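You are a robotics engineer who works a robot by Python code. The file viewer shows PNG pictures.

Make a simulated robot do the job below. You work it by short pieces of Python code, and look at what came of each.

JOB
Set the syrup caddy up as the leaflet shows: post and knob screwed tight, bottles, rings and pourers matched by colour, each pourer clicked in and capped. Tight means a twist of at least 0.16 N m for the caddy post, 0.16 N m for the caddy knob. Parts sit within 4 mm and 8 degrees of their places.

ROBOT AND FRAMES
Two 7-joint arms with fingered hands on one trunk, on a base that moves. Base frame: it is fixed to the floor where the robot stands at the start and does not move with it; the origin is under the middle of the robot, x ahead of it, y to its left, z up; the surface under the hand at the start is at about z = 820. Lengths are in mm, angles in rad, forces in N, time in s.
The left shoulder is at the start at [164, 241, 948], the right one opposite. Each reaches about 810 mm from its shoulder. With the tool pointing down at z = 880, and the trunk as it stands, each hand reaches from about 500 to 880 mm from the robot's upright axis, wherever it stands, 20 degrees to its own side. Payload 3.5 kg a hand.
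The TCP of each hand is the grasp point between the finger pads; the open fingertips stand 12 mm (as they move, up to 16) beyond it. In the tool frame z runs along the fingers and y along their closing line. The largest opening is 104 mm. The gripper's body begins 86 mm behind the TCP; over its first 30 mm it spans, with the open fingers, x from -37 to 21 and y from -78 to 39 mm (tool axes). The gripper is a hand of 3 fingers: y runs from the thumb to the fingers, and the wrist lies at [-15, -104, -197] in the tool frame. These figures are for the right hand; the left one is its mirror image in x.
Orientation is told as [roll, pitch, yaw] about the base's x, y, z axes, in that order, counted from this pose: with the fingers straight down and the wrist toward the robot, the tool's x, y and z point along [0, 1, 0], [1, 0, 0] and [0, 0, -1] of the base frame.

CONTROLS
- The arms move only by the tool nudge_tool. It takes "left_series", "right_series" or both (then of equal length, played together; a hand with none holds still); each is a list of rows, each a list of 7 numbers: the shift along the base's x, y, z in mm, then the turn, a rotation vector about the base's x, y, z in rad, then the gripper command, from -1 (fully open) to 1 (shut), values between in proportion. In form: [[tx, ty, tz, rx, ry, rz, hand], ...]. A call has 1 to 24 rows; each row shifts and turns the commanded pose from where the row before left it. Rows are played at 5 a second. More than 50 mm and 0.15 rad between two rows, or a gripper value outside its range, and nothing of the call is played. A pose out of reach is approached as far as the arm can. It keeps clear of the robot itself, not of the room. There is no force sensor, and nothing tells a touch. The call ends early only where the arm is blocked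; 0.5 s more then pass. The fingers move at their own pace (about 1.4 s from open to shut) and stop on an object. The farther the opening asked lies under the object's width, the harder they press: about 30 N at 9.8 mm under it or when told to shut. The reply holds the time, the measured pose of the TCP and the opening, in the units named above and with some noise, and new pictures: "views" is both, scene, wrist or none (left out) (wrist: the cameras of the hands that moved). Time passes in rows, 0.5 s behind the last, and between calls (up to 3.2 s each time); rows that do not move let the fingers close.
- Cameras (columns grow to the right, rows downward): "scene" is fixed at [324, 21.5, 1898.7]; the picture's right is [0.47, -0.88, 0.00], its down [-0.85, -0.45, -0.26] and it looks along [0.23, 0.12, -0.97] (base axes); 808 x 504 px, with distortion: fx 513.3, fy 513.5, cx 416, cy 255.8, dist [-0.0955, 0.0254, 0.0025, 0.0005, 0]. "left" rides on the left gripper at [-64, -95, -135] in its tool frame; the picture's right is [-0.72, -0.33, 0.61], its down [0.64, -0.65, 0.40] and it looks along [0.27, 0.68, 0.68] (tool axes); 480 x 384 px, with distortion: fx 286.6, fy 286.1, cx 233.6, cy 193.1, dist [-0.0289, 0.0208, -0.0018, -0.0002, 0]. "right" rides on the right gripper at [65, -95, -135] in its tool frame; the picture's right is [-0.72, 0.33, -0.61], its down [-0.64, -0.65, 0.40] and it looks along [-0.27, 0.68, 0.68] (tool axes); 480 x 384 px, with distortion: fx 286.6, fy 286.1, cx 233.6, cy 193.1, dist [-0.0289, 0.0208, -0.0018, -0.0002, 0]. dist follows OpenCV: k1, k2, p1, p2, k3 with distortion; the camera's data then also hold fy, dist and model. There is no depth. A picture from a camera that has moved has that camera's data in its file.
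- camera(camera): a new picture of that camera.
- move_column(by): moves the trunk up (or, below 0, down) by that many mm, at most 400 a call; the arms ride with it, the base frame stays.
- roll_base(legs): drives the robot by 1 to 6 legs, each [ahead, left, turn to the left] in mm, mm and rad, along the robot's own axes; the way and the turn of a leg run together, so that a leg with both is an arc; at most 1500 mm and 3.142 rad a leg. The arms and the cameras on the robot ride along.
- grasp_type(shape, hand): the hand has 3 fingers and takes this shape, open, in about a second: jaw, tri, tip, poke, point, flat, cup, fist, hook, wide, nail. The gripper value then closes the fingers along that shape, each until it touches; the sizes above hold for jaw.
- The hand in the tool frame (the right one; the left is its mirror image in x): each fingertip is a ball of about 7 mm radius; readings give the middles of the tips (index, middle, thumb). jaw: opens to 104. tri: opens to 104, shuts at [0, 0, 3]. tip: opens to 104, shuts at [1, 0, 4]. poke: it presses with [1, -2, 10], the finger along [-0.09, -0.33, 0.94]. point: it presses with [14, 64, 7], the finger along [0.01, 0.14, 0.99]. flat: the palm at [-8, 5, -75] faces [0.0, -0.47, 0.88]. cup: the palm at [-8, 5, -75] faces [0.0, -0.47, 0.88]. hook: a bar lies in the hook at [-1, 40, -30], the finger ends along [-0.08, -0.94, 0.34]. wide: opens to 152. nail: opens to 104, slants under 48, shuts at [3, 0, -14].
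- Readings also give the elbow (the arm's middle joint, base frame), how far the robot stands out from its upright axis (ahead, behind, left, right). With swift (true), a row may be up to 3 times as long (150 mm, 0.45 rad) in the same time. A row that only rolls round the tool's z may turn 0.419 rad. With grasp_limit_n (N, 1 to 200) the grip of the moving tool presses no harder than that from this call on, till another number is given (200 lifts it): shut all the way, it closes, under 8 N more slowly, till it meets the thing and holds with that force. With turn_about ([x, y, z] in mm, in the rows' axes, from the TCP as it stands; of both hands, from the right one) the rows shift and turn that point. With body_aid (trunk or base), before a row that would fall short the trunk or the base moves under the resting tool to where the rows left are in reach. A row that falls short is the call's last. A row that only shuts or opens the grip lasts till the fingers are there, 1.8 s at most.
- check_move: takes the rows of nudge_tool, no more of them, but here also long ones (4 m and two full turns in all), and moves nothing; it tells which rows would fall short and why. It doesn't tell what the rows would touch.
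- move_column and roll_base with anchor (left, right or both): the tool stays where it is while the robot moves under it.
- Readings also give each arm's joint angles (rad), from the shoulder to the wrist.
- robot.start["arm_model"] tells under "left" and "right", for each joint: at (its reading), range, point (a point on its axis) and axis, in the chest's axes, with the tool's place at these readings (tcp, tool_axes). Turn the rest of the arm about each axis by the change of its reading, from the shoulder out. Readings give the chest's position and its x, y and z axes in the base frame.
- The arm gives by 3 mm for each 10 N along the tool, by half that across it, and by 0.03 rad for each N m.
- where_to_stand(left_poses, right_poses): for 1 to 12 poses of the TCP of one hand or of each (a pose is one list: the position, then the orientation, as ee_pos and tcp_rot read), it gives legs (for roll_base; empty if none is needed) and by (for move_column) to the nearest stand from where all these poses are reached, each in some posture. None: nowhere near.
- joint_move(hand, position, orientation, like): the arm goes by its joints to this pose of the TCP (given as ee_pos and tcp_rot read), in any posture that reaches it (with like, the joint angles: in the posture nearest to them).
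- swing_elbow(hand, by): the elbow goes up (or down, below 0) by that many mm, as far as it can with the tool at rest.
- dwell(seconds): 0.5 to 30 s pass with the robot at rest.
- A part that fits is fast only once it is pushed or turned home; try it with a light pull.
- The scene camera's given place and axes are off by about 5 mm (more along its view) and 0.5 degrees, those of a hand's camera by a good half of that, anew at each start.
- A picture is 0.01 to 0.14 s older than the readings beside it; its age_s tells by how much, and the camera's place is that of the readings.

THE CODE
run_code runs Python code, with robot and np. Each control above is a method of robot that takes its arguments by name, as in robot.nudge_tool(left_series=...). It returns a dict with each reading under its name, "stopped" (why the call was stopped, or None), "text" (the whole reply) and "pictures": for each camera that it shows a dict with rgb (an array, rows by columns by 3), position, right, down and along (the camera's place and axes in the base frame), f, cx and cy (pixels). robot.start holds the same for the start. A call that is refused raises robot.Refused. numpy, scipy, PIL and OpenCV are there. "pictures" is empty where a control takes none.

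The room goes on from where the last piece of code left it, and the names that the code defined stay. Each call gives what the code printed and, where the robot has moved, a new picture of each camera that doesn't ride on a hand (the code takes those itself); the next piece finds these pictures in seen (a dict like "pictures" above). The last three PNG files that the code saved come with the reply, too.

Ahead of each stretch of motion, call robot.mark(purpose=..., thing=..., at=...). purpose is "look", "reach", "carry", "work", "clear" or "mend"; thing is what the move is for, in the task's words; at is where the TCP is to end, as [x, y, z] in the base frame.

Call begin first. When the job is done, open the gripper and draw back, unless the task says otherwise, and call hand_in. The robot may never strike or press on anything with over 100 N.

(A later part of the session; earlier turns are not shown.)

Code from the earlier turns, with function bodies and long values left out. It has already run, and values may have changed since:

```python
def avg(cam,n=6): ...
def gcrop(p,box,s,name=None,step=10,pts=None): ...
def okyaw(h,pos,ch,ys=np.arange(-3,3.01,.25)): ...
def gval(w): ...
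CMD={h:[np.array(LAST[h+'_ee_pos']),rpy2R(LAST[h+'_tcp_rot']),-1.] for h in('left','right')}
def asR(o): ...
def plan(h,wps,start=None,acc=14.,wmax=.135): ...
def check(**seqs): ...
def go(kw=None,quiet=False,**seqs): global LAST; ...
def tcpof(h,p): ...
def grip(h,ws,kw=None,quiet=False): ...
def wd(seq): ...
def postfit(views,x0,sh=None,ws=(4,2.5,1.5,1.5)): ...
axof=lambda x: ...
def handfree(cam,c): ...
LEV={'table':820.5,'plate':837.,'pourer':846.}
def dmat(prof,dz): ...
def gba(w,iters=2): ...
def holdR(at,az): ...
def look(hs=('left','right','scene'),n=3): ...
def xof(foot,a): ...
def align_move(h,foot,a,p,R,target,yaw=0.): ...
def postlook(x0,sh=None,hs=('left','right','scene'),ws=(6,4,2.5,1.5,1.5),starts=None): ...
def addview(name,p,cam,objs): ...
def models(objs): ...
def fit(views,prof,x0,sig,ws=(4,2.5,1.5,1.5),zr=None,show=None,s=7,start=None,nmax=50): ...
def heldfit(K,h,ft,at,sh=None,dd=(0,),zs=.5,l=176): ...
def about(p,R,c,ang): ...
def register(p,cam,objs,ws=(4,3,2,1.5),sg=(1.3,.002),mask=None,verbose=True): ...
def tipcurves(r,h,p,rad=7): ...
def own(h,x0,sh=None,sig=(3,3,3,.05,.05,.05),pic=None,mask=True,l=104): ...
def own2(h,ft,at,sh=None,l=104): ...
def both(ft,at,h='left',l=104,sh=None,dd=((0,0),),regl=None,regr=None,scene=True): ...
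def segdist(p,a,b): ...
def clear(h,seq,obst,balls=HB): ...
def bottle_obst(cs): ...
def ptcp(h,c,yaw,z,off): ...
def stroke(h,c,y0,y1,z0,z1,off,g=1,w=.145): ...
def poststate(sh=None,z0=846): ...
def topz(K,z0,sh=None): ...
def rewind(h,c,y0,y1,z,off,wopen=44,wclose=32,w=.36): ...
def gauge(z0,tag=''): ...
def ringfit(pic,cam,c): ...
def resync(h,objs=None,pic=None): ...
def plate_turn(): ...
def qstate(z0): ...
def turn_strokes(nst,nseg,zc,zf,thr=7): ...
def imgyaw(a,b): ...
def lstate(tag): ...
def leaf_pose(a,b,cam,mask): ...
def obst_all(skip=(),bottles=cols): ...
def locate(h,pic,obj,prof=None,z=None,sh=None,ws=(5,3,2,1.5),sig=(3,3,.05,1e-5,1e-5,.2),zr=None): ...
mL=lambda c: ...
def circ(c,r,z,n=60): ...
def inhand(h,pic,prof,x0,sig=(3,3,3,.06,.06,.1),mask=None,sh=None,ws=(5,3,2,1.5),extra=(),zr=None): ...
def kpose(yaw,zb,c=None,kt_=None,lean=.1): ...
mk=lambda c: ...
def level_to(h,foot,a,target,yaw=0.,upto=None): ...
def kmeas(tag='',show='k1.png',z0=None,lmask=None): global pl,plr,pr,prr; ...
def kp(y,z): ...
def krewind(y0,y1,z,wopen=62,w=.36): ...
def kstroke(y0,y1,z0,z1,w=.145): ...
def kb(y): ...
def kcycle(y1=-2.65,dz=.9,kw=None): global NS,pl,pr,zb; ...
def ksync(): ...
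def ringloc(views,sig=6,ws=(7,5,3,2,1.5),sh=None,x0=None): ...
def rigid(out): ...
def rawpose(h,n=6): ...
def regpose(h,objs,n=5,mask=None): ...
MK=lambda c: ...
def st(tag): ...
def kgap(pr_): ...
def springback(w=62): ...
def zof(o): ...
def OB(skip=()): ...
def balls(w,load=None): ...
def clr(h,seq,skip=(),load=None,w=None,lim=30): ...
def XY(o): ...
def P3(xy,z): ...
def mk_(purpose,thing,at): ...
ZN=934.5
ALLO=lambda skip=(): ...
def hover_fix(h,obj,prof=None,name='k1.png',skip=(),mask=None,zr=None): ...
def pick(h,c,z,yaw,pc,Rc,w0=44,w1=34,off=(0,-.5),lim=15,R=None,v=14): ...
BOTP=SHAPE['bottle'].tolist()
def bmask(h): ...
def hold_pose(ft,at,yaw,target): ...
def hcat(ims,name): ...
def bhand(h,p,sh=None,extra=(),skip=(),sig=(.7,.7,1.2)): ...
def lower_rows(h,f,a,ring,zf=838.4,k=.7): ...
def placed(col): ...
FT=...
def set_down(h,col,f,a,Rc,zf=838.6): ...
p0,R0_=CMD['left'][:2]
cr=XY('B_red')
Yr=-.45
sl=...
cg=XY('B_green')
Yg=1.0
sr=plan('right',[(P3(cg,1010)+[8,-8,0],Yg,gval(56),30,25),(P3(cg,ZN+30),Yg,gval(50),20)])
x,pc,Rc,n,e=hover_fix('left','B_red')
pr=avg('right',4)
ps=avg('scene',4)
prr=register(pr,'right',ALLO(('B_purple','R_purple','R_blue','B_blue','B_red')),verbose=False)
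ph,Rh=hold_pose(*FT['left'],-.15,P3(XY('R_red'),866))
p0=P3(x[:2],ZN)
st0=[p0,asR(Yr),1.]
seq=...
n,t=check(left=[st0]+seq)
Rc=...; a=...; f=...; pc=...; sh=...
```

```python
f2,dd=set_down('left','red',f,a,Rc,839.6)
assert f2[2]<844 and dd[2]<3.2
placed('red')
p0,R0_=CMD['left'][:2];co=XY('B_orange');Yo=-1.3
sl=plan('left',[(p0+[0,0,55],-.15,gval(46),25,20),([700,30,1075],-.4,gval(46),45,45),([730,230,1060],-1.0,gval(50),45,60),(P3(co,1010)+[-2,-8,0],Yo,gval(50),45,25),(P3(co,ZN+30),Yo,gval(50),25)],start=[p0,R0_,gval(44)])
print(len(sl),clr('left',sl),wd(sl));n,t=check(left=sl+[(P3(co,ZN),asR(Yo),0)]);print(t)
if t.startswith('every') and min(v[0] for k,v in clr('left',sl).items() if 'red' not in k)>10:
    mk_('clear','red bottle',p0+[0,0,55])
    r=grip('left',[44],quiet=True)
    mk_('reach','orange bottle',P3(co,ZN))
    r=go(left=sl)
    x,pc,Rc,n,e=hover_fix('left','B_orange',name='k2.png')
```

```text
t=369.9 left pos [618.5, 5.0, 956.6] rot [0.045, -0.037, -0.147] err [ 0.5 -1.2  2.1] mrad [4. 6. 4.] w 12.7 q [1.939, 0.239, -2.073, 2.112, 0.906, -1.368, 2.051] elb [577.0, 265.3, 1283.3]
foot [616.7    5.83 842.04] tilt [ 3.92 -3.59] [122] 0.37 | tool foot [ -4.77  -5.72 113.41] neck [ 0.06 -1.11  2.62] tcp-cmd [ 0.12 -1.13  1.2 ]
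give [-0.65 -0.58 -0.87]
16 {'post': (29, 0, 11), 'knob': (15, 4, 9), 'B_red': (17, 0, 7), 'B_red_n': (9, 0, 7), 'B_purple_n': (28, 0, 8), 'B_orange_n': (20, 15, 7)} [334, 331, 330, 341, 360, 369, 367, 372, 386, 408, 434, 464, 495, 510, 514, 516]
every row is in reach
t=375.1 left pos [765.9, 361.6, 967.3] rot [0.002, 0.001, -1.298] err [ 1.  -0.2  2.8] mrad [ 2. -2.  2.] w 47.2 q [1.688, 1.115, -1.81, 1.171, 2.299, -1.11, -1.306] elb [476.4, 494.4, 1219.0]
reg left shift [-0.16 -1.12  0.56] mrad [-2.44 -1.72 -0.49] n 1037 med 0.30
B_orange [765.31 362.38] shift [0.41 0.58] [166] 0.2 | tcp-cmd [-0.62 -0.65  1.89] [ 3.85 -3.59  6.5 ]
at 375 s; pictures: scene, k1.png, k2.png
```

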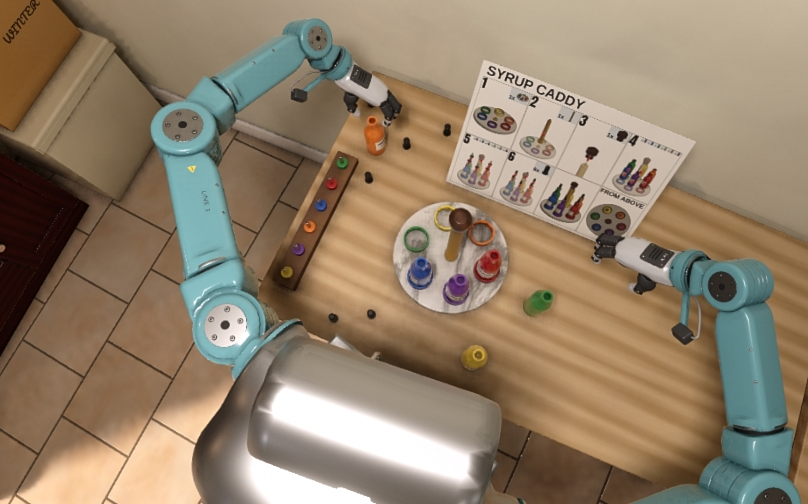

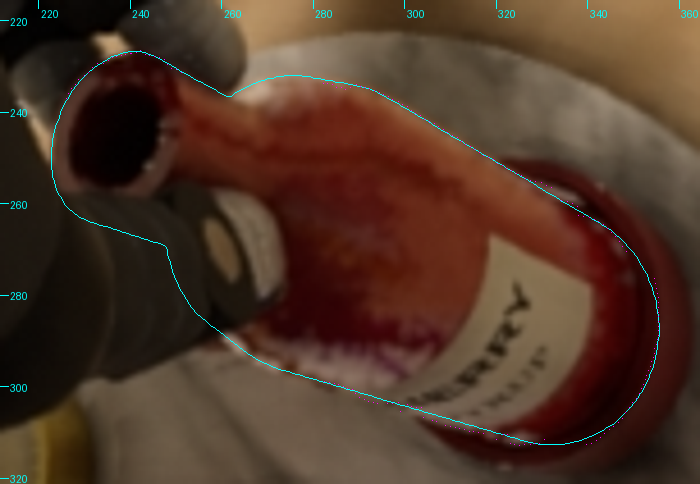

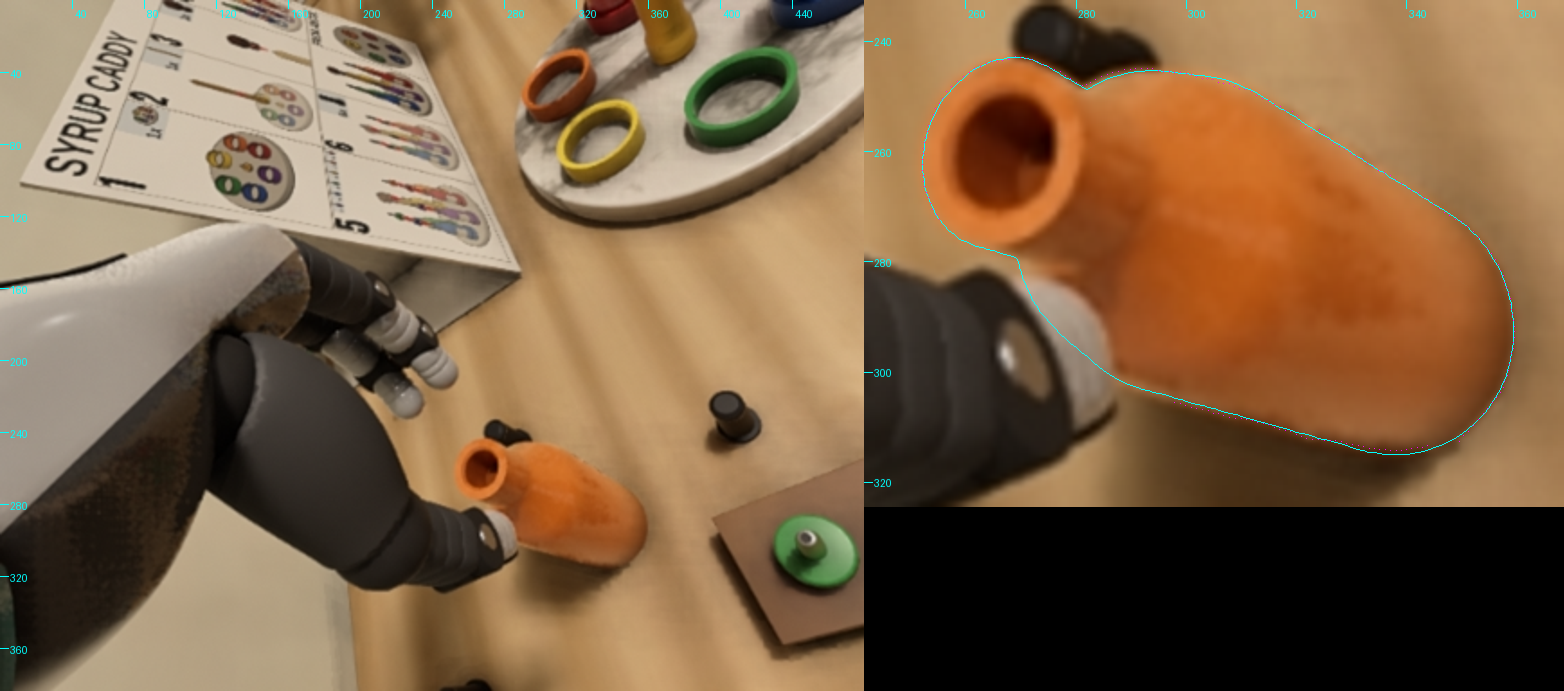

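```python
ph,Rh=hold_pose(*FT['left'],-2.05,P3(XY('R_orange'),866));p0=P3(x[:2],ZN)
st0=[p0,asR(Yo),1.]
seq=plan('left',[(P3(p0,1000)+[-4,-8,0],Yo,1,22,30),([715,180,1005],-1.85,1,36,60),(P3(ph,1000)+[5,12,0],Rh,1,28,16),(ph,Rh,1,12)],acc=8,start=st0)
cl_=clr('left',seq,skip=('B_orange',),load='bottle',w=20,lim=40)
print(len(seq),cl_,wd(seq));n,t=check(left=[st0]+seq);print(t)
if t.startswith('every') and min(v[0] for v in cl_.values())>12:
    r=pick('left',x[:2],ZN,Yo,pc,Rc)
    assert 9<r['left_grip_width']<17
    mk_('carry','orange bottle',P3(XY('R_orange'),954.5))
    r=go(left=seq);print(r['left_fingertips'])
    sh=[];pl=avg('left',3)
    f,a,pc,Rc,q=bhand('left',pl,sh,skip=('B_orange','R_orange'));print(XY('R_orange'))
    hcat([gcrop(pl,(120,100,480,384),2.6,step=20)]+sh,'k1.png')
```

```text
16 {'knob': (29, 12, 6), 'post': (39, 11, 5), 'B_red': (36, 15, 18)} [520, 517, 512, 506, 497, 489, 483, 479, 476, 475, 475, 476, 478, 479, 479, 479]
every row is in reach
t=378.4 left pos [766.7, 362.2, 934.9] rot [0.003, 0.003, -1.304] err [1.3 0.3 0.4] mrad [ 4. -2. -4.] w 15.7 q [1.663, 1.087, -1.876, 1.129, 2.368, -1.061, -1.388] elb [486.1, 488.8, 1206.3]
[[-9.1, 13.2, 3.9], [8.4, 12.7, 4.4], [-0.7, -18.2, 2.9]]
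t=382.0 left pos [686.3, 49.8, 977.7] rot [0.044, -0.044, -2.052] err [ 1.4 -1.6 -2.5] mrad [-2. -1. -1.] w 14.5 q [1.712, 0.574, -1.796, 1.403, 2.297, -1.061, -1.321] elb [571.4, 363.3, 1225.8]
[[-8.7, 11.8, 3.4], [8.4, 12.7, 4.4], [-0.2, -16.2, 2.9]]
foot [686.29  52.3  865.63] tilt [-4.69 -5.92] [181] 0.22 | tool foot [ -5.49  -7.02 112.55] neck [-0.46 -1.26  1.81] tcp-cmd [ 0.65 -0.98 -1.71]
[685.48  51.89]
at 382 s; pictures: scene, k1.png
```

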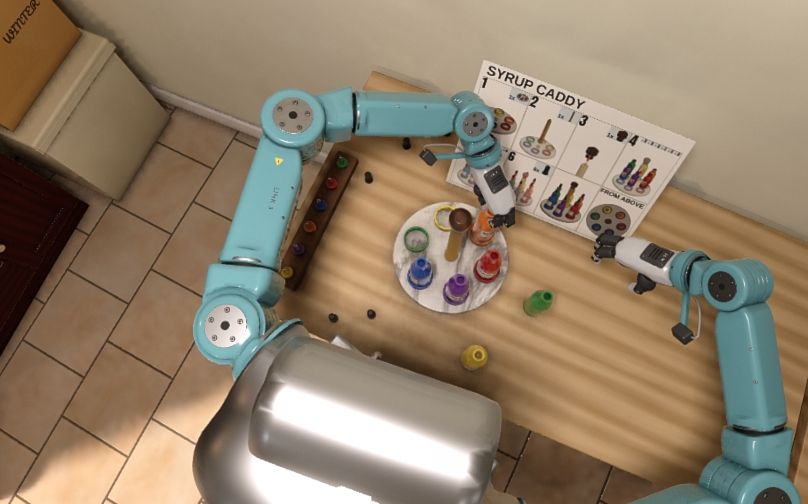

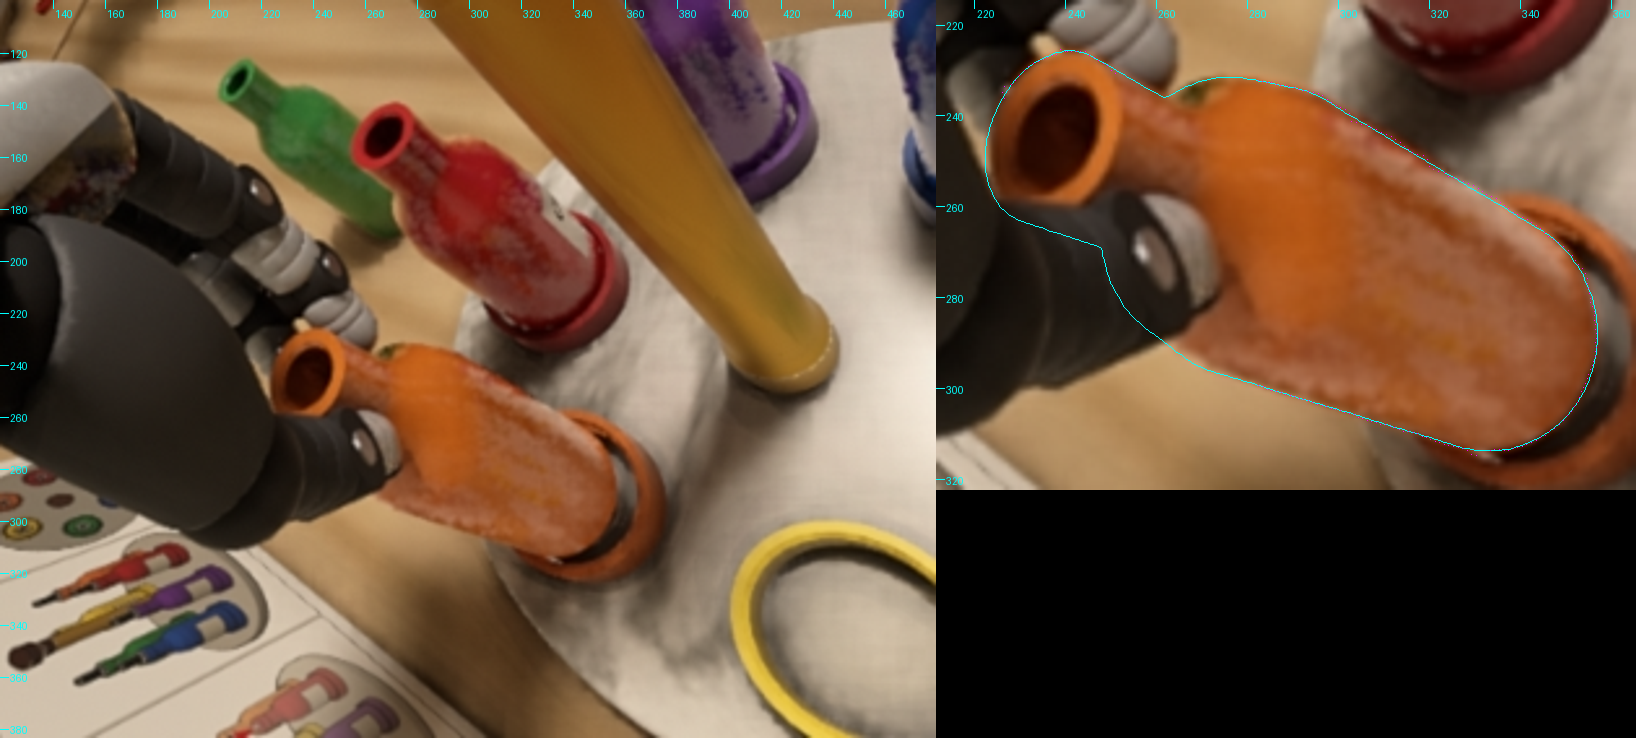

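```python
f2,dd=set_down('left','orange',f,a,Rc,839.6)
assert f2[2]<844 and dd[2]<3.2
placed('orange')
p0,R0_=CMD['left'][:2];cp=XY('P_green');Ypo=-1.35
sl=plan('left',[(p0+[0,0,48],-2.05,gval(46),25,18),([700,200,1010],-1.75,gval(46),45,50),(P3(cp,960)+[0,-15,0],Ypo,gval(48),45,30),(P3(cp,903),Ypo,gval(48),25)],start=[p0,R0_,gval(44)])
cl_=clr('left',sl);print(len(sl),cl_,wd(sl));n,t=check(left=sl+[(P3(cp,852),asR(Ypo),0)]);print(t)
if t.startswith('every') and min(v[0] for k,v in cl_.items() if 'orange' not in k)>10:
    mk_('clear','orange bottle',p0+[0,0,48])
    r=grip('left',[44],quiet=True)
    mk_('reach','green pourer',P3(cp,903))
    r=go(left=sl)
    pl=avg('left',5);gcrop(pl,(200,160,480,384),5,'k2.png',step=20)
```

```text
t=383.5 left pos [686.1, 51.6, 955.9] rot [0.042, -0.052, -2.051] err [ 1.6 -0.6  0.8] mrad [-4.  1. -0.] w 14.5 q [1.656, 0.572, -1.791, 1.384, 2.281, -1.044, -1.356] elb [569.1, 357.0, 1208.9]
foot [684.05  59.37 841.69] tilt [  6.36 -57.09] [150] 0.34 | tool foot [ -8.5  -11.73 112.69] neck [-0.23 -0.44  2.57] tcp-cmd [0.28 0.56 0.04]
give [-1.16  0.55  3.12]
14 {'B_red_n': (26, 0, 4), 'B_orange': (18, 0, 7), 'B_orange_n': (9, 0, 7), 'knob': (25, 3, 6), 'P_green_s': (25, 13, 7)} [482, 481, 478, 467, 458, 453, 449, 446, 447, 452, 461, 469, 476, 478]
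every row is in reach
t=388.3 left pos [683.6, 400.9, 901.2] rot [-0.002, -0.002, -1.354] err [ 0.8 -0.  -1.8] mrad [-2.  2. -4.] w 46.7 q [1.625, 1.342, -1.934, 1.405, 2.347, -0.986, -1.492] elb [419.4, 534.8, 1212.1]
at 388 s; pictures: scene, k1.png, k2.png
```

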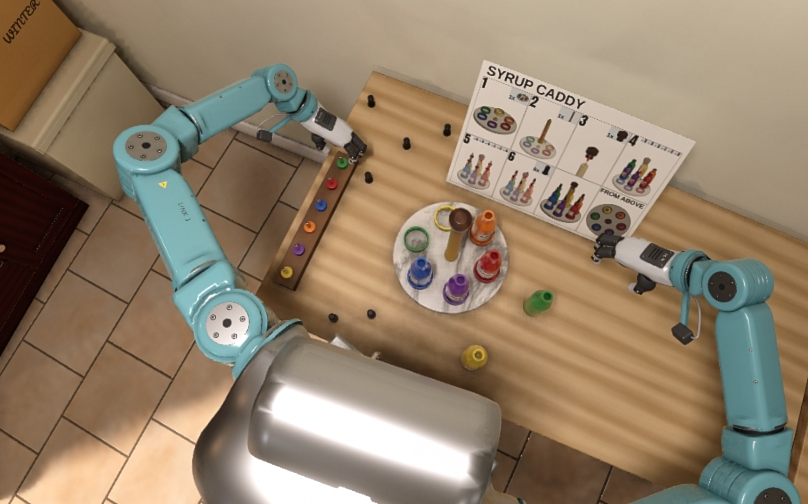

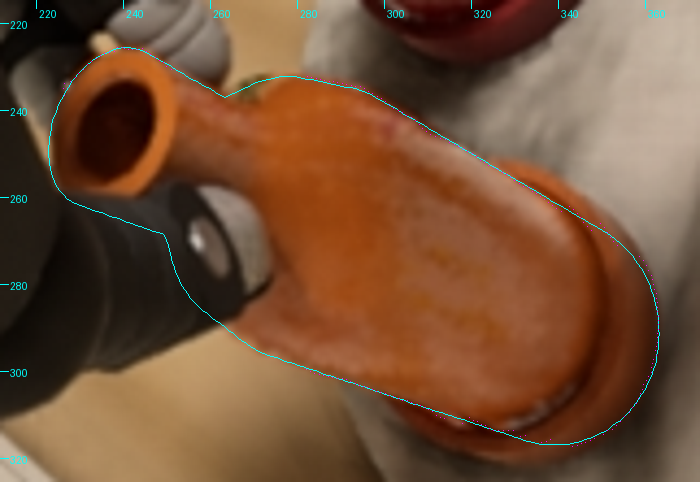

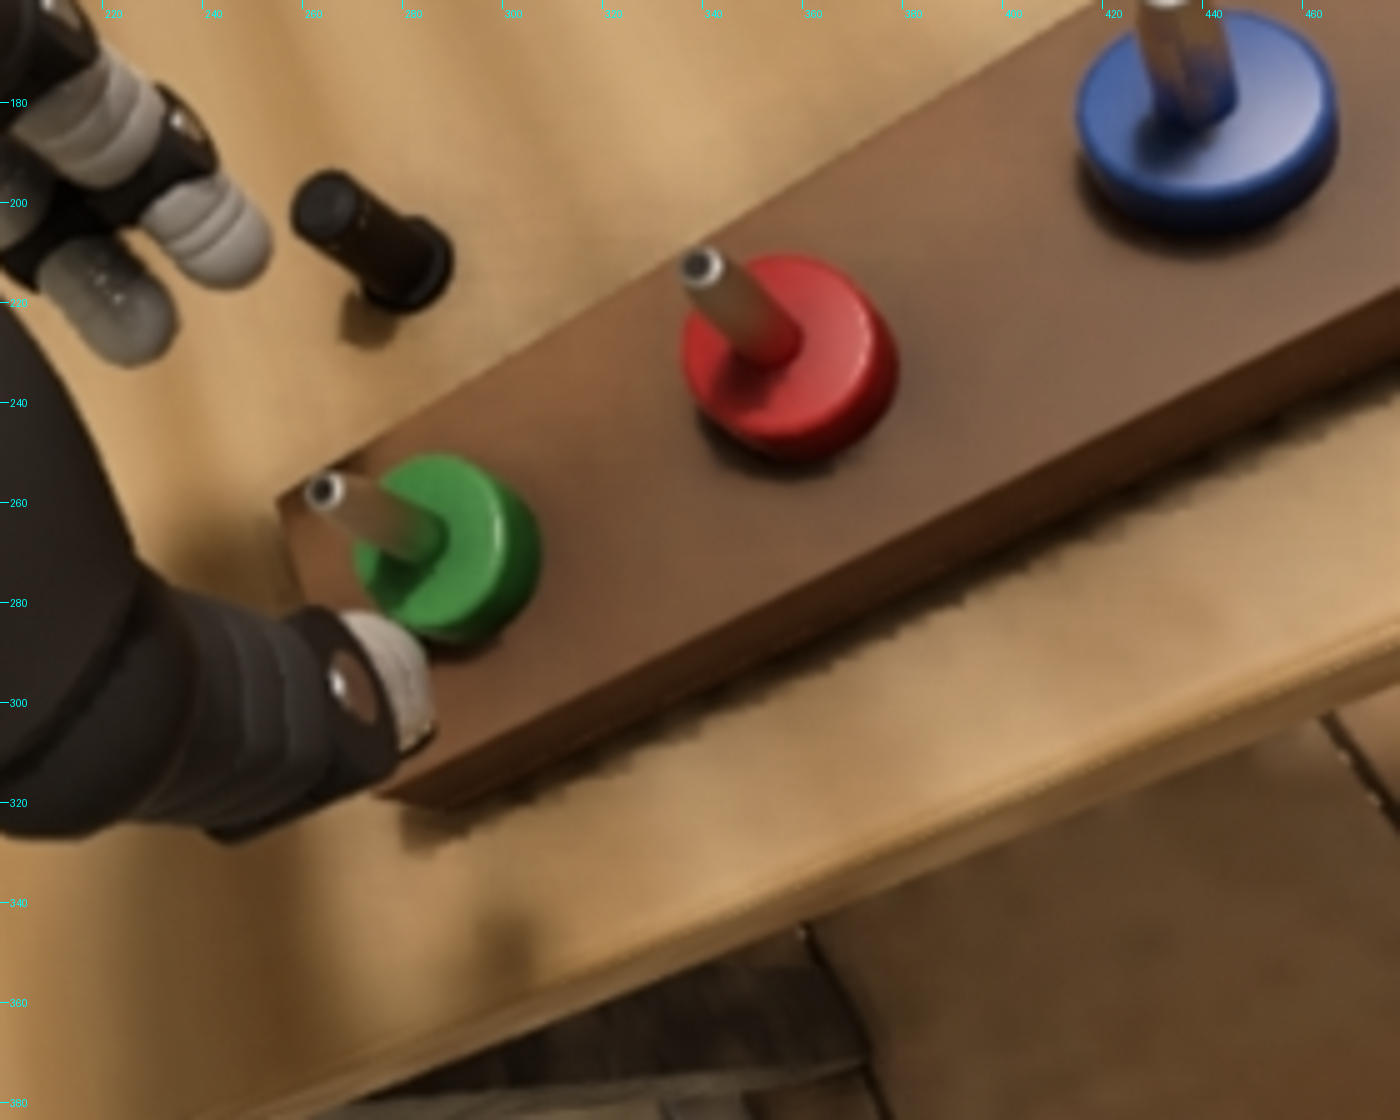

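```python
cg=XY('B_green');Yg=.9
mk_('reach','green bottle',P3(cg,ZN))
r=robot.grasp_type(shape='tri',hand='right');LAST=r
resync('right',ALLO(('B_green',)));CMD['right'][2]=-1.
sr=plan('right',[(P3(cg,1015)+[8,-8,0],Yg,gval(60),30,25),(P3(cg,ZN+30),Yg,gval(50),18)])
print(len(sr),clr('right',sr));n,t=check(right=sr+[(P3(cg,ZN),asR(Yg),0)]);print(t)
if t.startswith('every'):
    r=go(right=sr,kw=dict(grasp_limit_n=15));print(r['right_fingertips'])
    x,pc,Rc,n,e=hover_fix('right','B_green')
```

```text
9 {'B_green_n': (20, 8, 7)}
every row is in reach
t=391.6 right pos [599.9, -120.2, 965.7] rot [0.002, 0.006, 0.905] err [-0.7 -2.1  1.2] mrad [-3.  5.  5.] w 50.4 q [1.478, 0.81, -1.531, 2.054, 1.267, -0.913, 0.223] elb [391.6, -441.3, 1174.2]
[[8.7, 32.4, 4.2], [-9.5, 32.4, 4.5], [0.4, -31.1, 2.8]]
reg right shift [ 0.11  0.83 -0.23] mrad [ 1.8  -1.02 -1.62] n 1986 med 0.30
B_green [ 600.43 -118.76] shift [-0.21 -0.62] [151] 0.24 | tcp-cmd [-1.36 -1.4   0.8 ] [-2.61  6.28  3.91]
at 392 s; pictures: scene, k1.png
```

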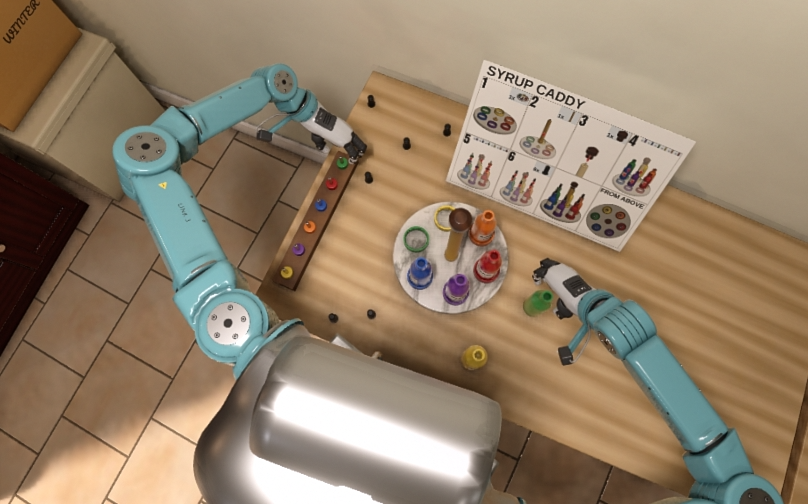

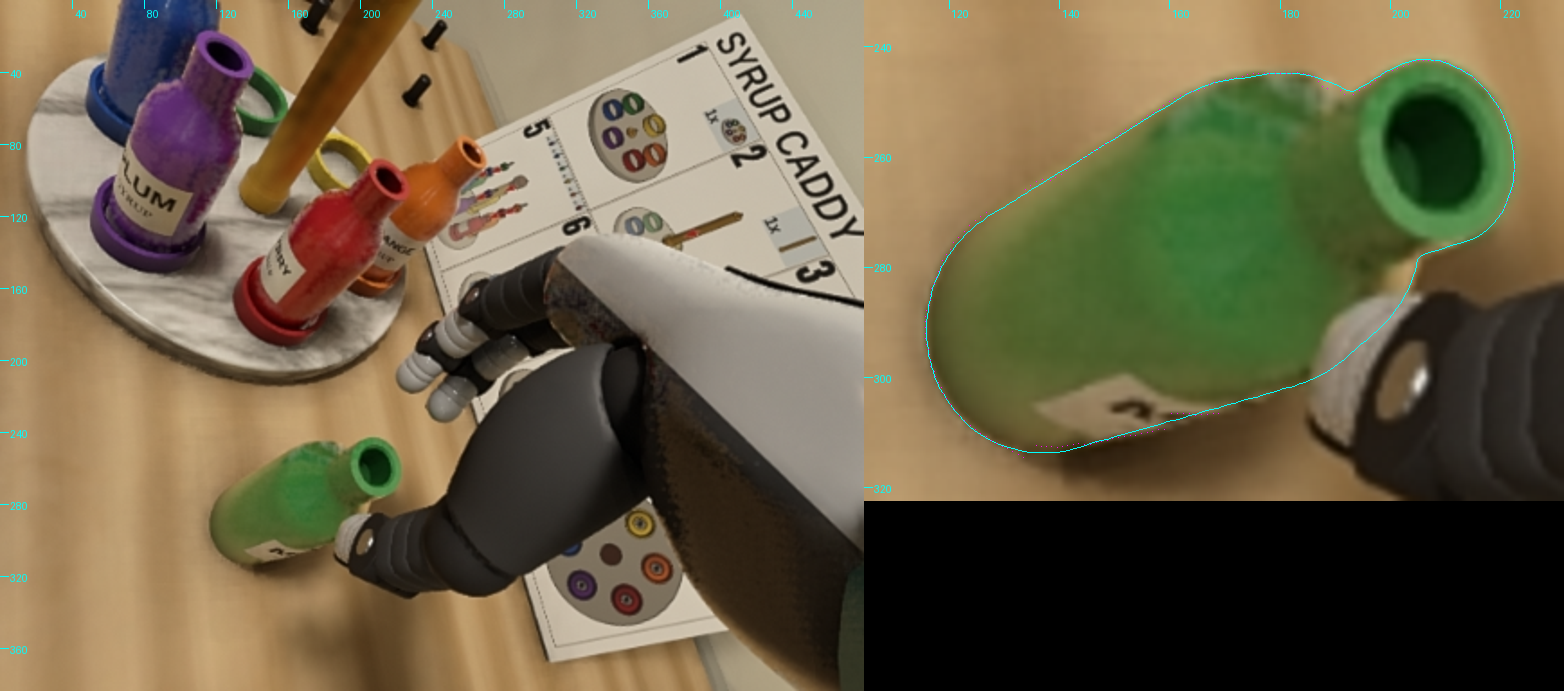

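```python
FT={'left':(np.array([-5,-5.6,114.]),np.array([.045,.043,-1.])),'right':(np.array([4.5,-5.3,114.]),np.array([-.04,.04,-1.]))}
ph,Rh=hold_pose(*FT['right'],.15,P3(XY('R_green'),866));p0=P3(x[:2],ZN)
st0=[p0,asR(Yg),1.]
seqg=plan('right',[(P3(p0,1085)+[-12,12,0],Yg,1,30,60),([540,0,1108],.75,1,34,40),([535,125,1108],.4,1,34,35),(P3(ph,1105)+[0,4,0],Rh,1,26,25),(ph,Rh,1,26)],acc=8,start=st0)
cl_=clr('right',seqg,skip=('B_green',),load='bottle',w=20,lim=40)
print(len(seqg),cl_);n,t=check(right=[st0]+seqg+[(ph+[0,0,-26],Rh,1)]);print(t)
# yellow: from the near side to the far ring
cy=XY('B_yellow')
for yy in (1.3,1.6,1.9):
    print(yy,okyaw if False else '',robot.where_to_stand(right_poses=[[*cy,ZN,0,0,yy],[*XY('R_yellow'),954,0,0,2.15],[*XY('R_yellow'),1105,0,0,2.15]])['text'][:200])
```

```text
23 {'B_purple_n': (19, 10, 18), 'knob': (23, 21, 10), 'B_blue_n': (19, 13, 18), 'post': (36, 15, 18)}
every row is in reach
1.3  legs: [[0.0, 75.0, 0.0], [0.0, 0.0, 1.047]]
by: 100.0
1.6  legs: [[0.0, 75.0, 0.0], [0.0, 0.0, 0.524]]
by: 100.0
1.9  legs: [[0.0, 75.0, 0.0], [0.0, 0.0, 0.524]]
by: 100.0
at 392 s; pictures: scene
```

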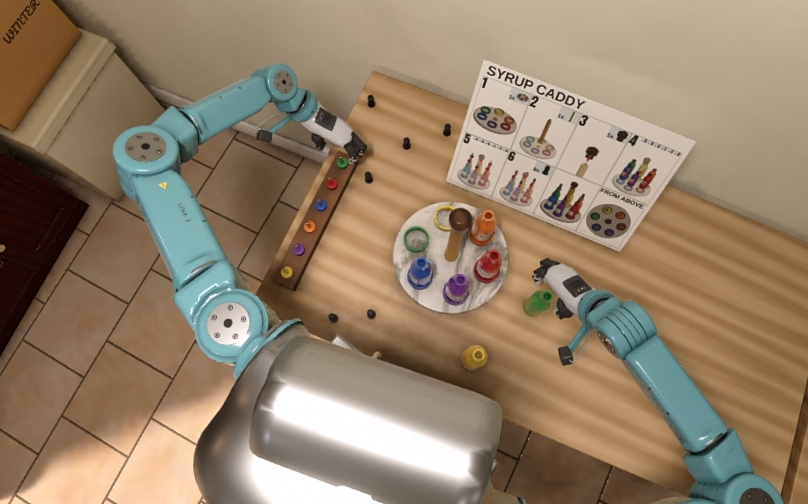

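```python
cyr=XY('R_yellow')
def need(h,poses):
    t=robot.where_to_stand(**{h+'_poses':[[float(v) for v in p] for p in poses]});return t['legs']==[] and abs(t['by'] or 0)<1, t['by']
for yy in (1.6,1.7,1.8,1.95,-.5,-.7,-.9):
    sv=CMD['right'];CMD['right']=[P3(cyr,955),asR(yy),1]
    c1_=clr('right',[(P3(cyr,z),asR(yy),1) for z in (955,980,1020,1060)],skip=('B_yellow',),w=40,lim=40);CMD['right']=sv
    print(yy,need('right',[[*cyr,954,0,0,yy]]),need('right',[[*cyr,1105,0,0,yy]]),c1_)
for yy in (1.3,1.5,1.7,-.5):print('pick',yy,need('right',[[*cy,ZN,0,0,yy]]))
for yy in (-1.,-1.3,-1.6):print('left pick',yy,need('left',[[*cy,ZN,0,0,yy]]))
```

```text
1.6 (False, -100.0) (False, 0.0) {'post': (26, 0, 11), 'knob': (14, 0, 11), 'B_orange': (36, 0, 7), 'B_orange_n': (27, 0, 9)}
1.7 (False, 0.0) (False, 0.0) {'post': (30, 0, 11), 'knob': (18, 0, 11), 'B_orange': (36, 0, 7), 'B_orange_n': (27, 0, 9)}
1.8 (False, 0.0) (False, 0.0) {'post': (34, 0, 11), 'knob': (22, 0, 11), 'B_orange': (36, 0, 7), 'B_orange_n': (27, 0, 9)}
1.95 (False, 0.0) (False, 0.0) {'post': (39, 0, 11), 'knob': (27, 0, 11), 'B_orange': (37, 0, 7), 'B_orange_n': (29, 0, 9)}
-0.5 (False, -100.0) (False, 0.0) {'post': (15, 0, 11), 'knob': (1, 0, 11)}
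-0.7 (False, 0.0) (False, 0.0) {'post': (22, 0, 11), 'knob': (9, 0, 11), 'B_orange': (38, 0, 0), 'B_orange_n': (33, 0, 1)}
-0.9 (False, 0.0) (False, 0.0) {'post': (28, 0, 10), 'knob': (18, 0, 11), 'B_orange': (35, 0, 0), 'B_orange_n': (28, 0, 1)}
pick 1.3 (True, 0.0)
pick 1.5 (True, 0.0)
pick 1.7 (True, 0.0)
pick -0.5 (False, 0.0)
left pick -1.0 (False, 0.0)
left pick -1.3 (False, 100.0)
left pick -1.6 (False, 100.0)
at 392 s; pictures: scene
```

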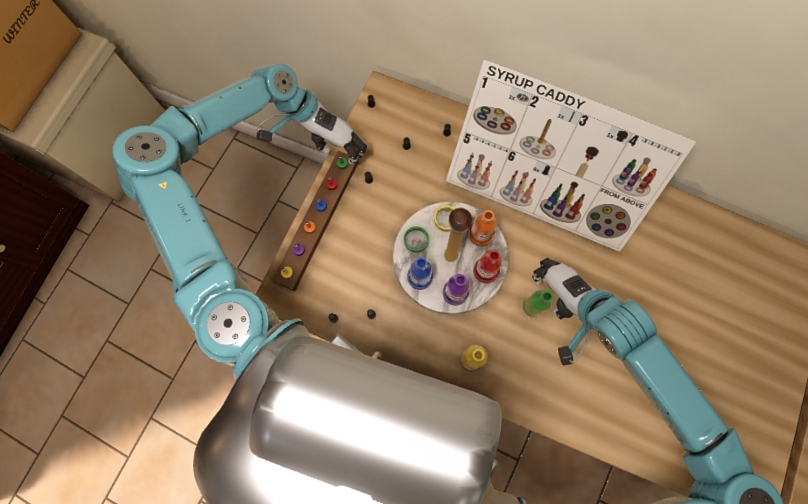

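```python
def W(xy,z,yaw):return (P3(xy,z),asR(yaw),1.)
for yy in (1.6,1.75,1.9):
    s=[W(cy,1000,1.5),W(cy,ZN,1.5),W(cy,1100,1.5),W([600,0],1108,yy),W([690,60],1108,yy),W(cyr,1105,yy),W(cyr,1030,yy),W(cyr,954,yy)]
    print('right',yy,check(right=s)[1])
for yy in (-1.3,-1.6,-1.9):
    s=[W([650,330],1100,-1.4),W([540,150],1105,-1.6),W(cy,1050,yy),W(cy,ZN,yy),W(cy,1100,yy),W([530,120],1108,-1.6),W([620,180],1108,-1.2),W(cyr,1105,-1.),W(cyr,954,-1.)]
    print('left',yy,check(left=s)[1])
print(LAST['chest position'] if 'chest position' in LAST else [k for k in LAST])
```

```text
right 1.6 every row is in reach
right 1.75 every row is in reach
right 1.9 right hand would fall short: row 6, 8 (row 6: joint 2 at its end (1 is at the shoulder); short by 11.0 mm and 0.0 rad; the last pose is in reach with the trunk moved by -50.0 mm; with body_aid the robot looks for a place from which the rows are in reach)
left -1.3 left hand would fall short: row 3, 4, 5 (row 3: the arm would meet the robot's body; short by 35.0 mm and 0.052 rad; another posture of the arm reaches the last pose; with body_aid the robot looks for a place from which the rows are in reach)
left -1.6 left hand would fall short: row 4, 5 (row 4: the arm would meet the robot's body; short by 99.0 mm and 0.0 rad; another posture of the arm reaches the last pose; with body_aid the robot looks for a place from which the rows are in reach)
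left -1.9 every row is in reach
[222.8, 31.5, 1224.5]
at 392 s; pictures: scene
```

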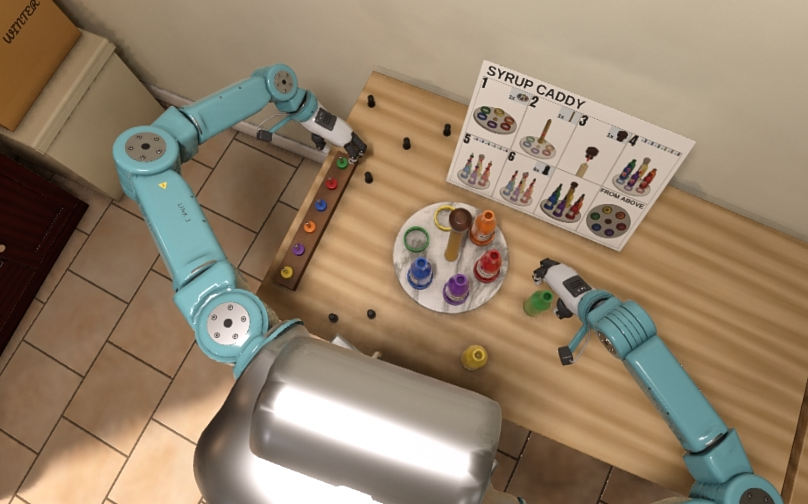

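```python
r=pick('right',x[:2],ZN,Yg,pc,Rc)
assert 9<r['right_grip_width']<18
mk_('carry','green bottle',P3(XY('R_green'),954.5))
r=go(right=seqg);print(r['right_fingertips'])
sh=[];pr=avg('right',3)
f,a,pc,Rc,q=bhand('right',pr,sh,skip=('B_green','R_green'));print(XY('R_green'))
hcat([gcrop(pr,(0,100,360,384),2.6,step=20)]+sh,'k1.png')
```

```text
t=394.9 right pos [600.5, -119.6, 934.5] rot [-0.008, 0.003, 0.902] err [-0.2 -1.2  0. ] mrad [-7. -4.  2.] w 17.3 q [1.412, 0.798, -1.557, 2.03, 1.176, -0.862, 0.227] elb [392.4, -437.7, 1158.3]
[[9.0, 14.4, 3.0], [-8.9, 15.2, 3.8], [-0.4, -14.5, 2.6]]
t=399.9 right pos [606.7, 169.7, 979.7] rot [-0.042, -0.037, 0.144] err [ 0.1  0.4 -0.5] mrad [-2.  3. -7.] w 16.4 q [1.534, -0.321, -1.63, 1.494, 0.747, -1.548, 1.515] elb [494.6, -131.7, 1184.0]
[[9.1, 13.3, 3.1], [-10.5, 14.9, 4.1], [-0.4, -14.5, 2.6]]
foot [606.03 170.32 868.1 ] tilt [ -5.68 -12.77] [96] 0.55 | tool foot [  5.88  -4.36 112.42] neck [-0.11 -0.94  1.63] tcp-cmd [-0.39 -0.09  0.54]
[605.9  169.13]
at 400 s; pictures: scene, k1.png
```

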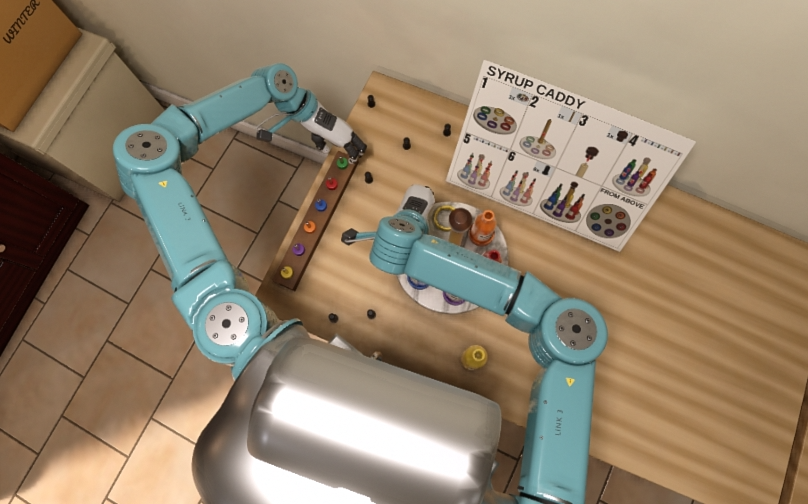

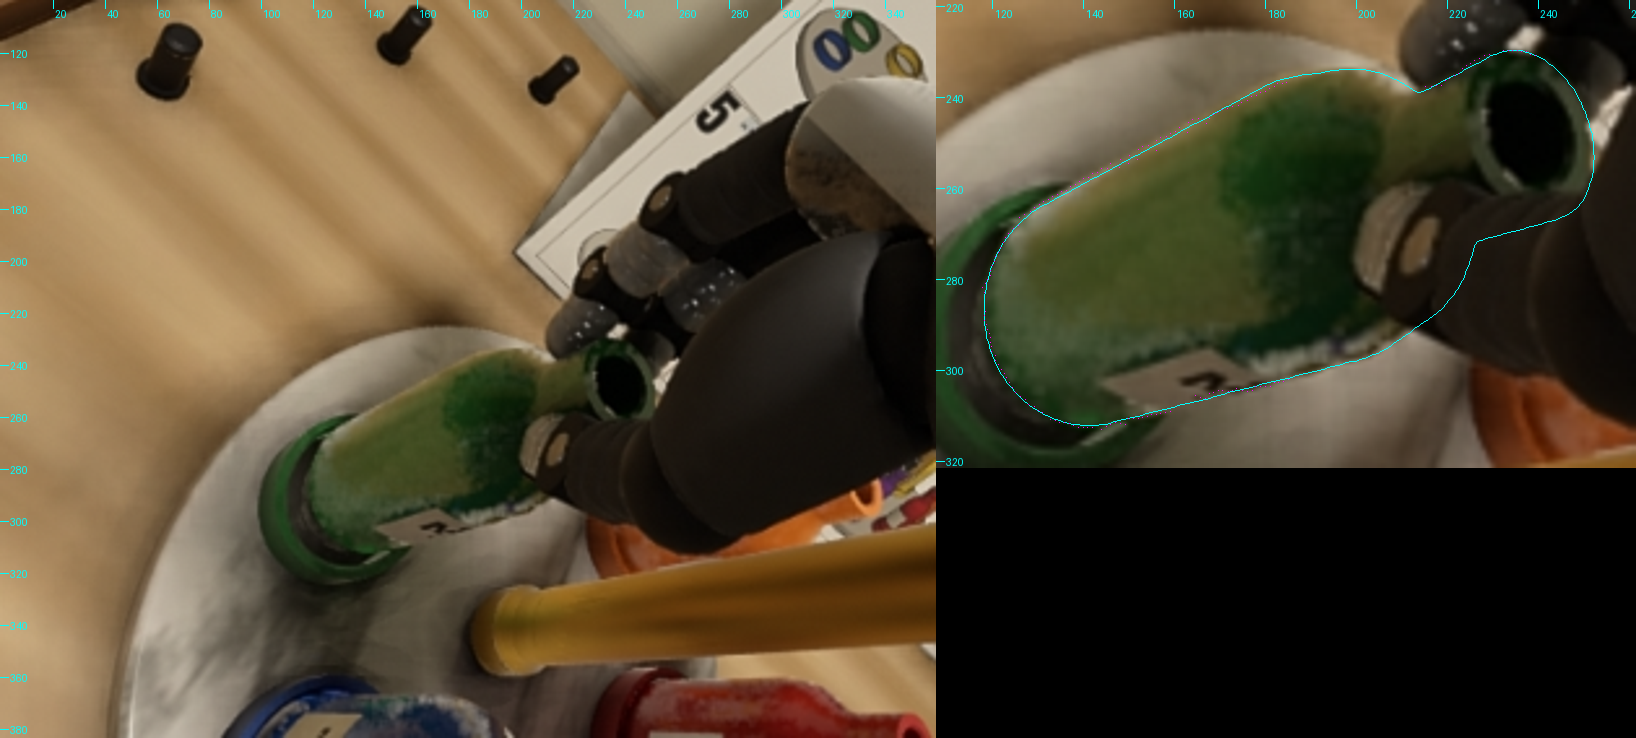

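```python
f2,dd=set_down('right','green',f,a,Rc,839.8)
assert f2[2]<844.5 and dd[2]<3.5
placed('green')
p0,R0_=CMD['right'][:2];Yy=1.5
sr=plan('right',[(p0+[0,0,55],.15,gval(46),25,18),([535,135,1025],.45,gval(46),45,30),([490,20,1020],1.1,gval(50),45,40),(P3(cy,1000)+[5,6,0],Yy,gval(50),45,20),(P3(cy,ZN+30),Yy,gval(50),25)],start=[p0,R0_,gval(44)])
cl_=clr('right',sr);print(len(sr),cl_);n,t=check(right=sr+[(P3(cy,ZN),asR(Yy),0)]);print(t)
if t.startswith('every') and min(v[0] for k,v in cl_.items() if 'green' not in k)>10:
    mk_('clear','green bottle',p0+[0,0,55])
    r=grip('right',[44],quiet=True)
    mk_('reach','yellow bottle',P3(cy,ZN))
    r=go(right=sr)
    x,pc,Rc,n,e=hover_fix('right','B_yellow',name='k2.png')
```

```text
t=401.5 right pos [607.3, 171.3, 953.8] rot [-0.049, -0.033, 0.145] err [1.  1.9 1. ] mrad [-1.  2. -6.] w 16.6 q [1.431, -0.33, -1.616, 1.461, 0.649, -1.566, 1.466] elb [487.2, -129.6, 1154.5]
foot [609.01 169.89 842.16] tilt [-25.73   1.09] [107] 0.36 | tool foot [  5.11  -1.27 113.27] neck [-0.22 -0.39  2.41] tcp-cmd [0.09 1.03 2.75]
give [-1.    0.59  1.3 ]
16 {'knob': (21, 1, 10), 'B_green': (16, 0, 7), 'B_green_n': (9, 0, 7), 'B_yellow_n': (20, 15, 7)}
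every row is in reach
t=406.6 right pos [440.5, -53.4, 964.6] rot [-0.004, 0.0, 1.498] err [ 0.3 -0.9  0.1] mrad [-0. -4. -2.] w 48.0 q [1.489, 0.766, -1.639, 2.429, 1.312, -0.899, 0.01] elb [402.2, -436.3, 1178.5]
reg right shift [ 1.31 -0.38  0.07] mrad [ 2.46  1.73 -0.37] n 379 med 0.33
B_yellow [440.14 -52.73] shift [-0.07 -0.25] [128] 0.34 | tcp-cmd [ 0.8  -0.39  0.02] [ 4.47 -6.22 -1.22]
at 407 s; pictures: scene, k1.png, k2.png
```

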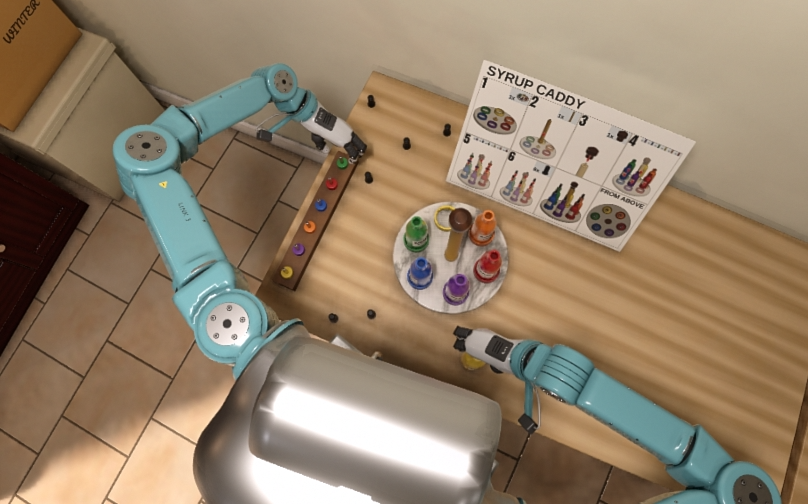

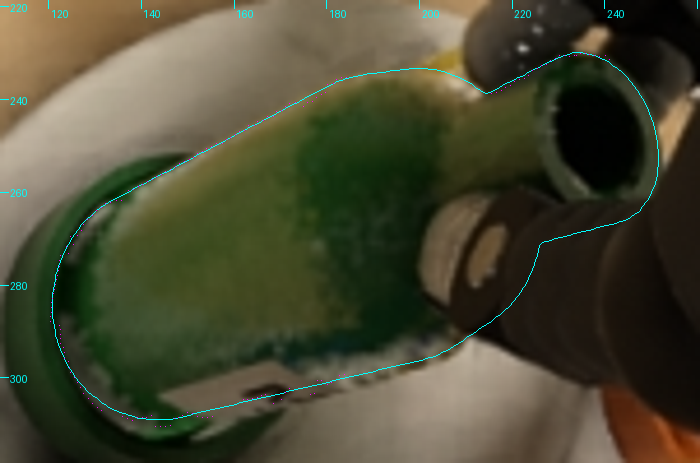

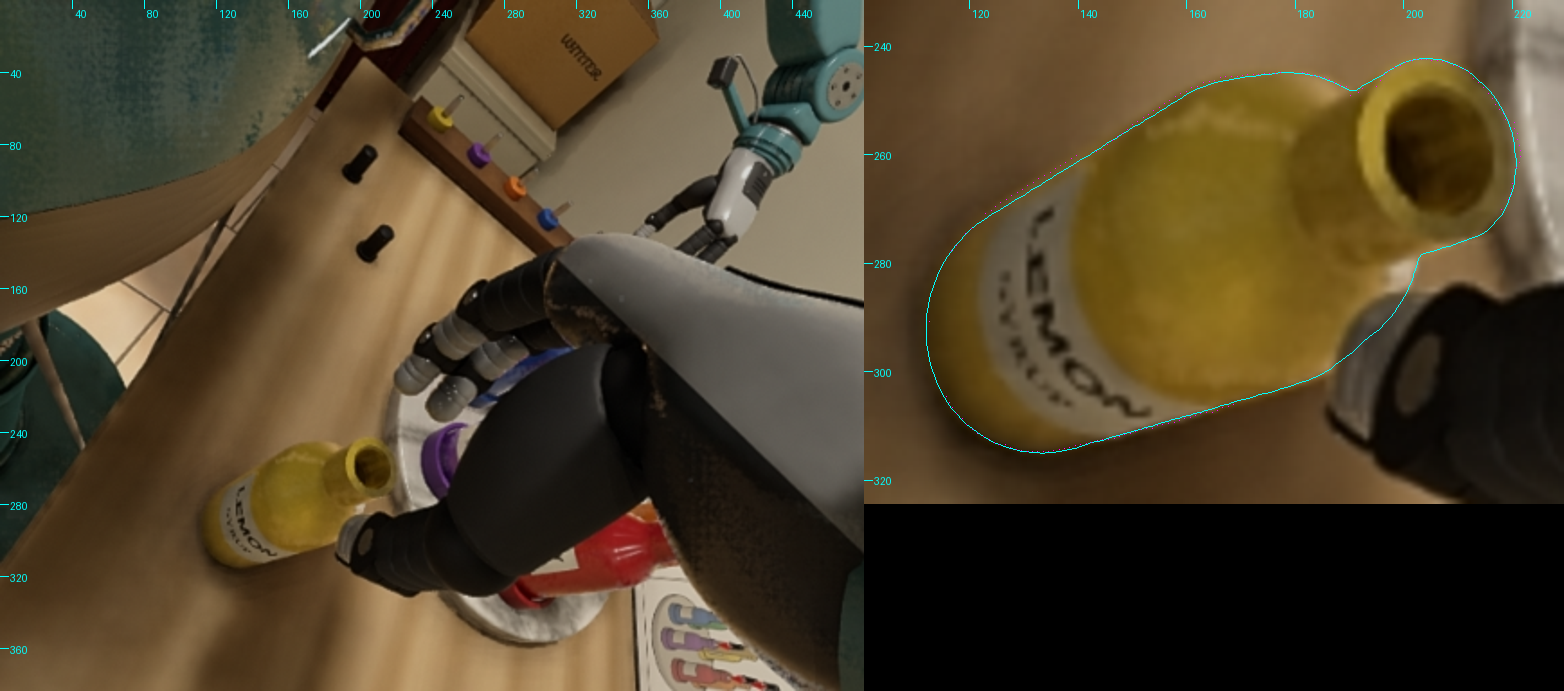

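```python
FT['right']=(np.array([5.2,-4.3,113.6]),np.array([-.048,.034,-1.]))
ph,Rh=hold_pose(*FT['right'],1.72,P3(cyr,866));p0=P3(x[:2],ZN)
st0=[p0,asR(Yy),1.]
seq=plan('right',[(P3(p0,1010)+[8,0,0],Yy,1,26,40),([570,-25,1112],1.55,1,34,40),([690,30,1112],1.65,1,34,45),(P3(ph,1108)+[2,0,0],Rh,1,26,22),(ph,Rh,1,26)],acc=8,start=st0)
cl_=clr('right',seq,skip=('B_yellow',),load='bottle',w=20,lim=40)
print(len(seq),cl_);n,t=check(right=[st0]+seq+[(ph+[0,0,-27],Rh,1)]);print(t)
if t.startswith('every') and min(v[0] for v in cl_.values())>12:
    r=pick('right',x[:2],ZN,Yy,pc,Rc)
    assert 9<r['right_grip_width']<19
    mk_('carry','yellow bottle',P3(cyr,954.5))
    r=go(right=seq);print(r['right_fingertips'])
    sh=[];pr=avg('right',3)
    f,a,pc,Rc,q=bhand('right',pr,sh,skip=('B_yellow','R_yellow'));print(cyr)
    hcat([gcrop(pr,(0,100,360,384),2.6,step=20)]+sh,'k1.png')
```

```text
23 {'B_red_n': (24, 10, 18), 'B_orange_n': (22, 13, 18), 'knob': (17, 22, 11), 'post': (36, 22, 11), 'B_green': (39, 21, 17)}
every row is in reach
t=409.9 right pos [440.6, -52.0, 933.2] rot [0.0, 0.003, 1.496] err [ 0.4  0.2 -1.3] mrad [-3.  0. -4.] w 14.2 q [1.435, 0.756, -1.707, 2.389, 1.229, -0.853, -0.005] elb [398.4, -429.1, 1162.0]
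[[8.0, 13.0, 3.7], [-9.0, 13.8, 5.0], [-0.2, -17.1, 3.1]]
t=414.9 right pos [679.6, 134.6, 980.0] rot [-0.047, -0.025, 1.714] err [0.3 0.7 0.2] mrad [-9. -0. -7.] w 11.5 q [1.548, -0.204, -1.513, 0.843, 1.93, -1.089, -0.988] elb [497.9, -168.9, 1183.8]
[[8.2, 11.8, 3.6], [-9.0, 12.5, 3.7], [0.1, -14.6, 2.6]]
foot [674.26 127.75 867.64] tilt [32.58 53.01] [167] 0.24 | tool foot [ 10.41  -9.35 112.24] neck [ 0.47 -1.43  1.96] tcp-cmd [-1.26  1.19  0.65]
[679.62 133.47]
at 415 s; pictures: scene, k1.png
```

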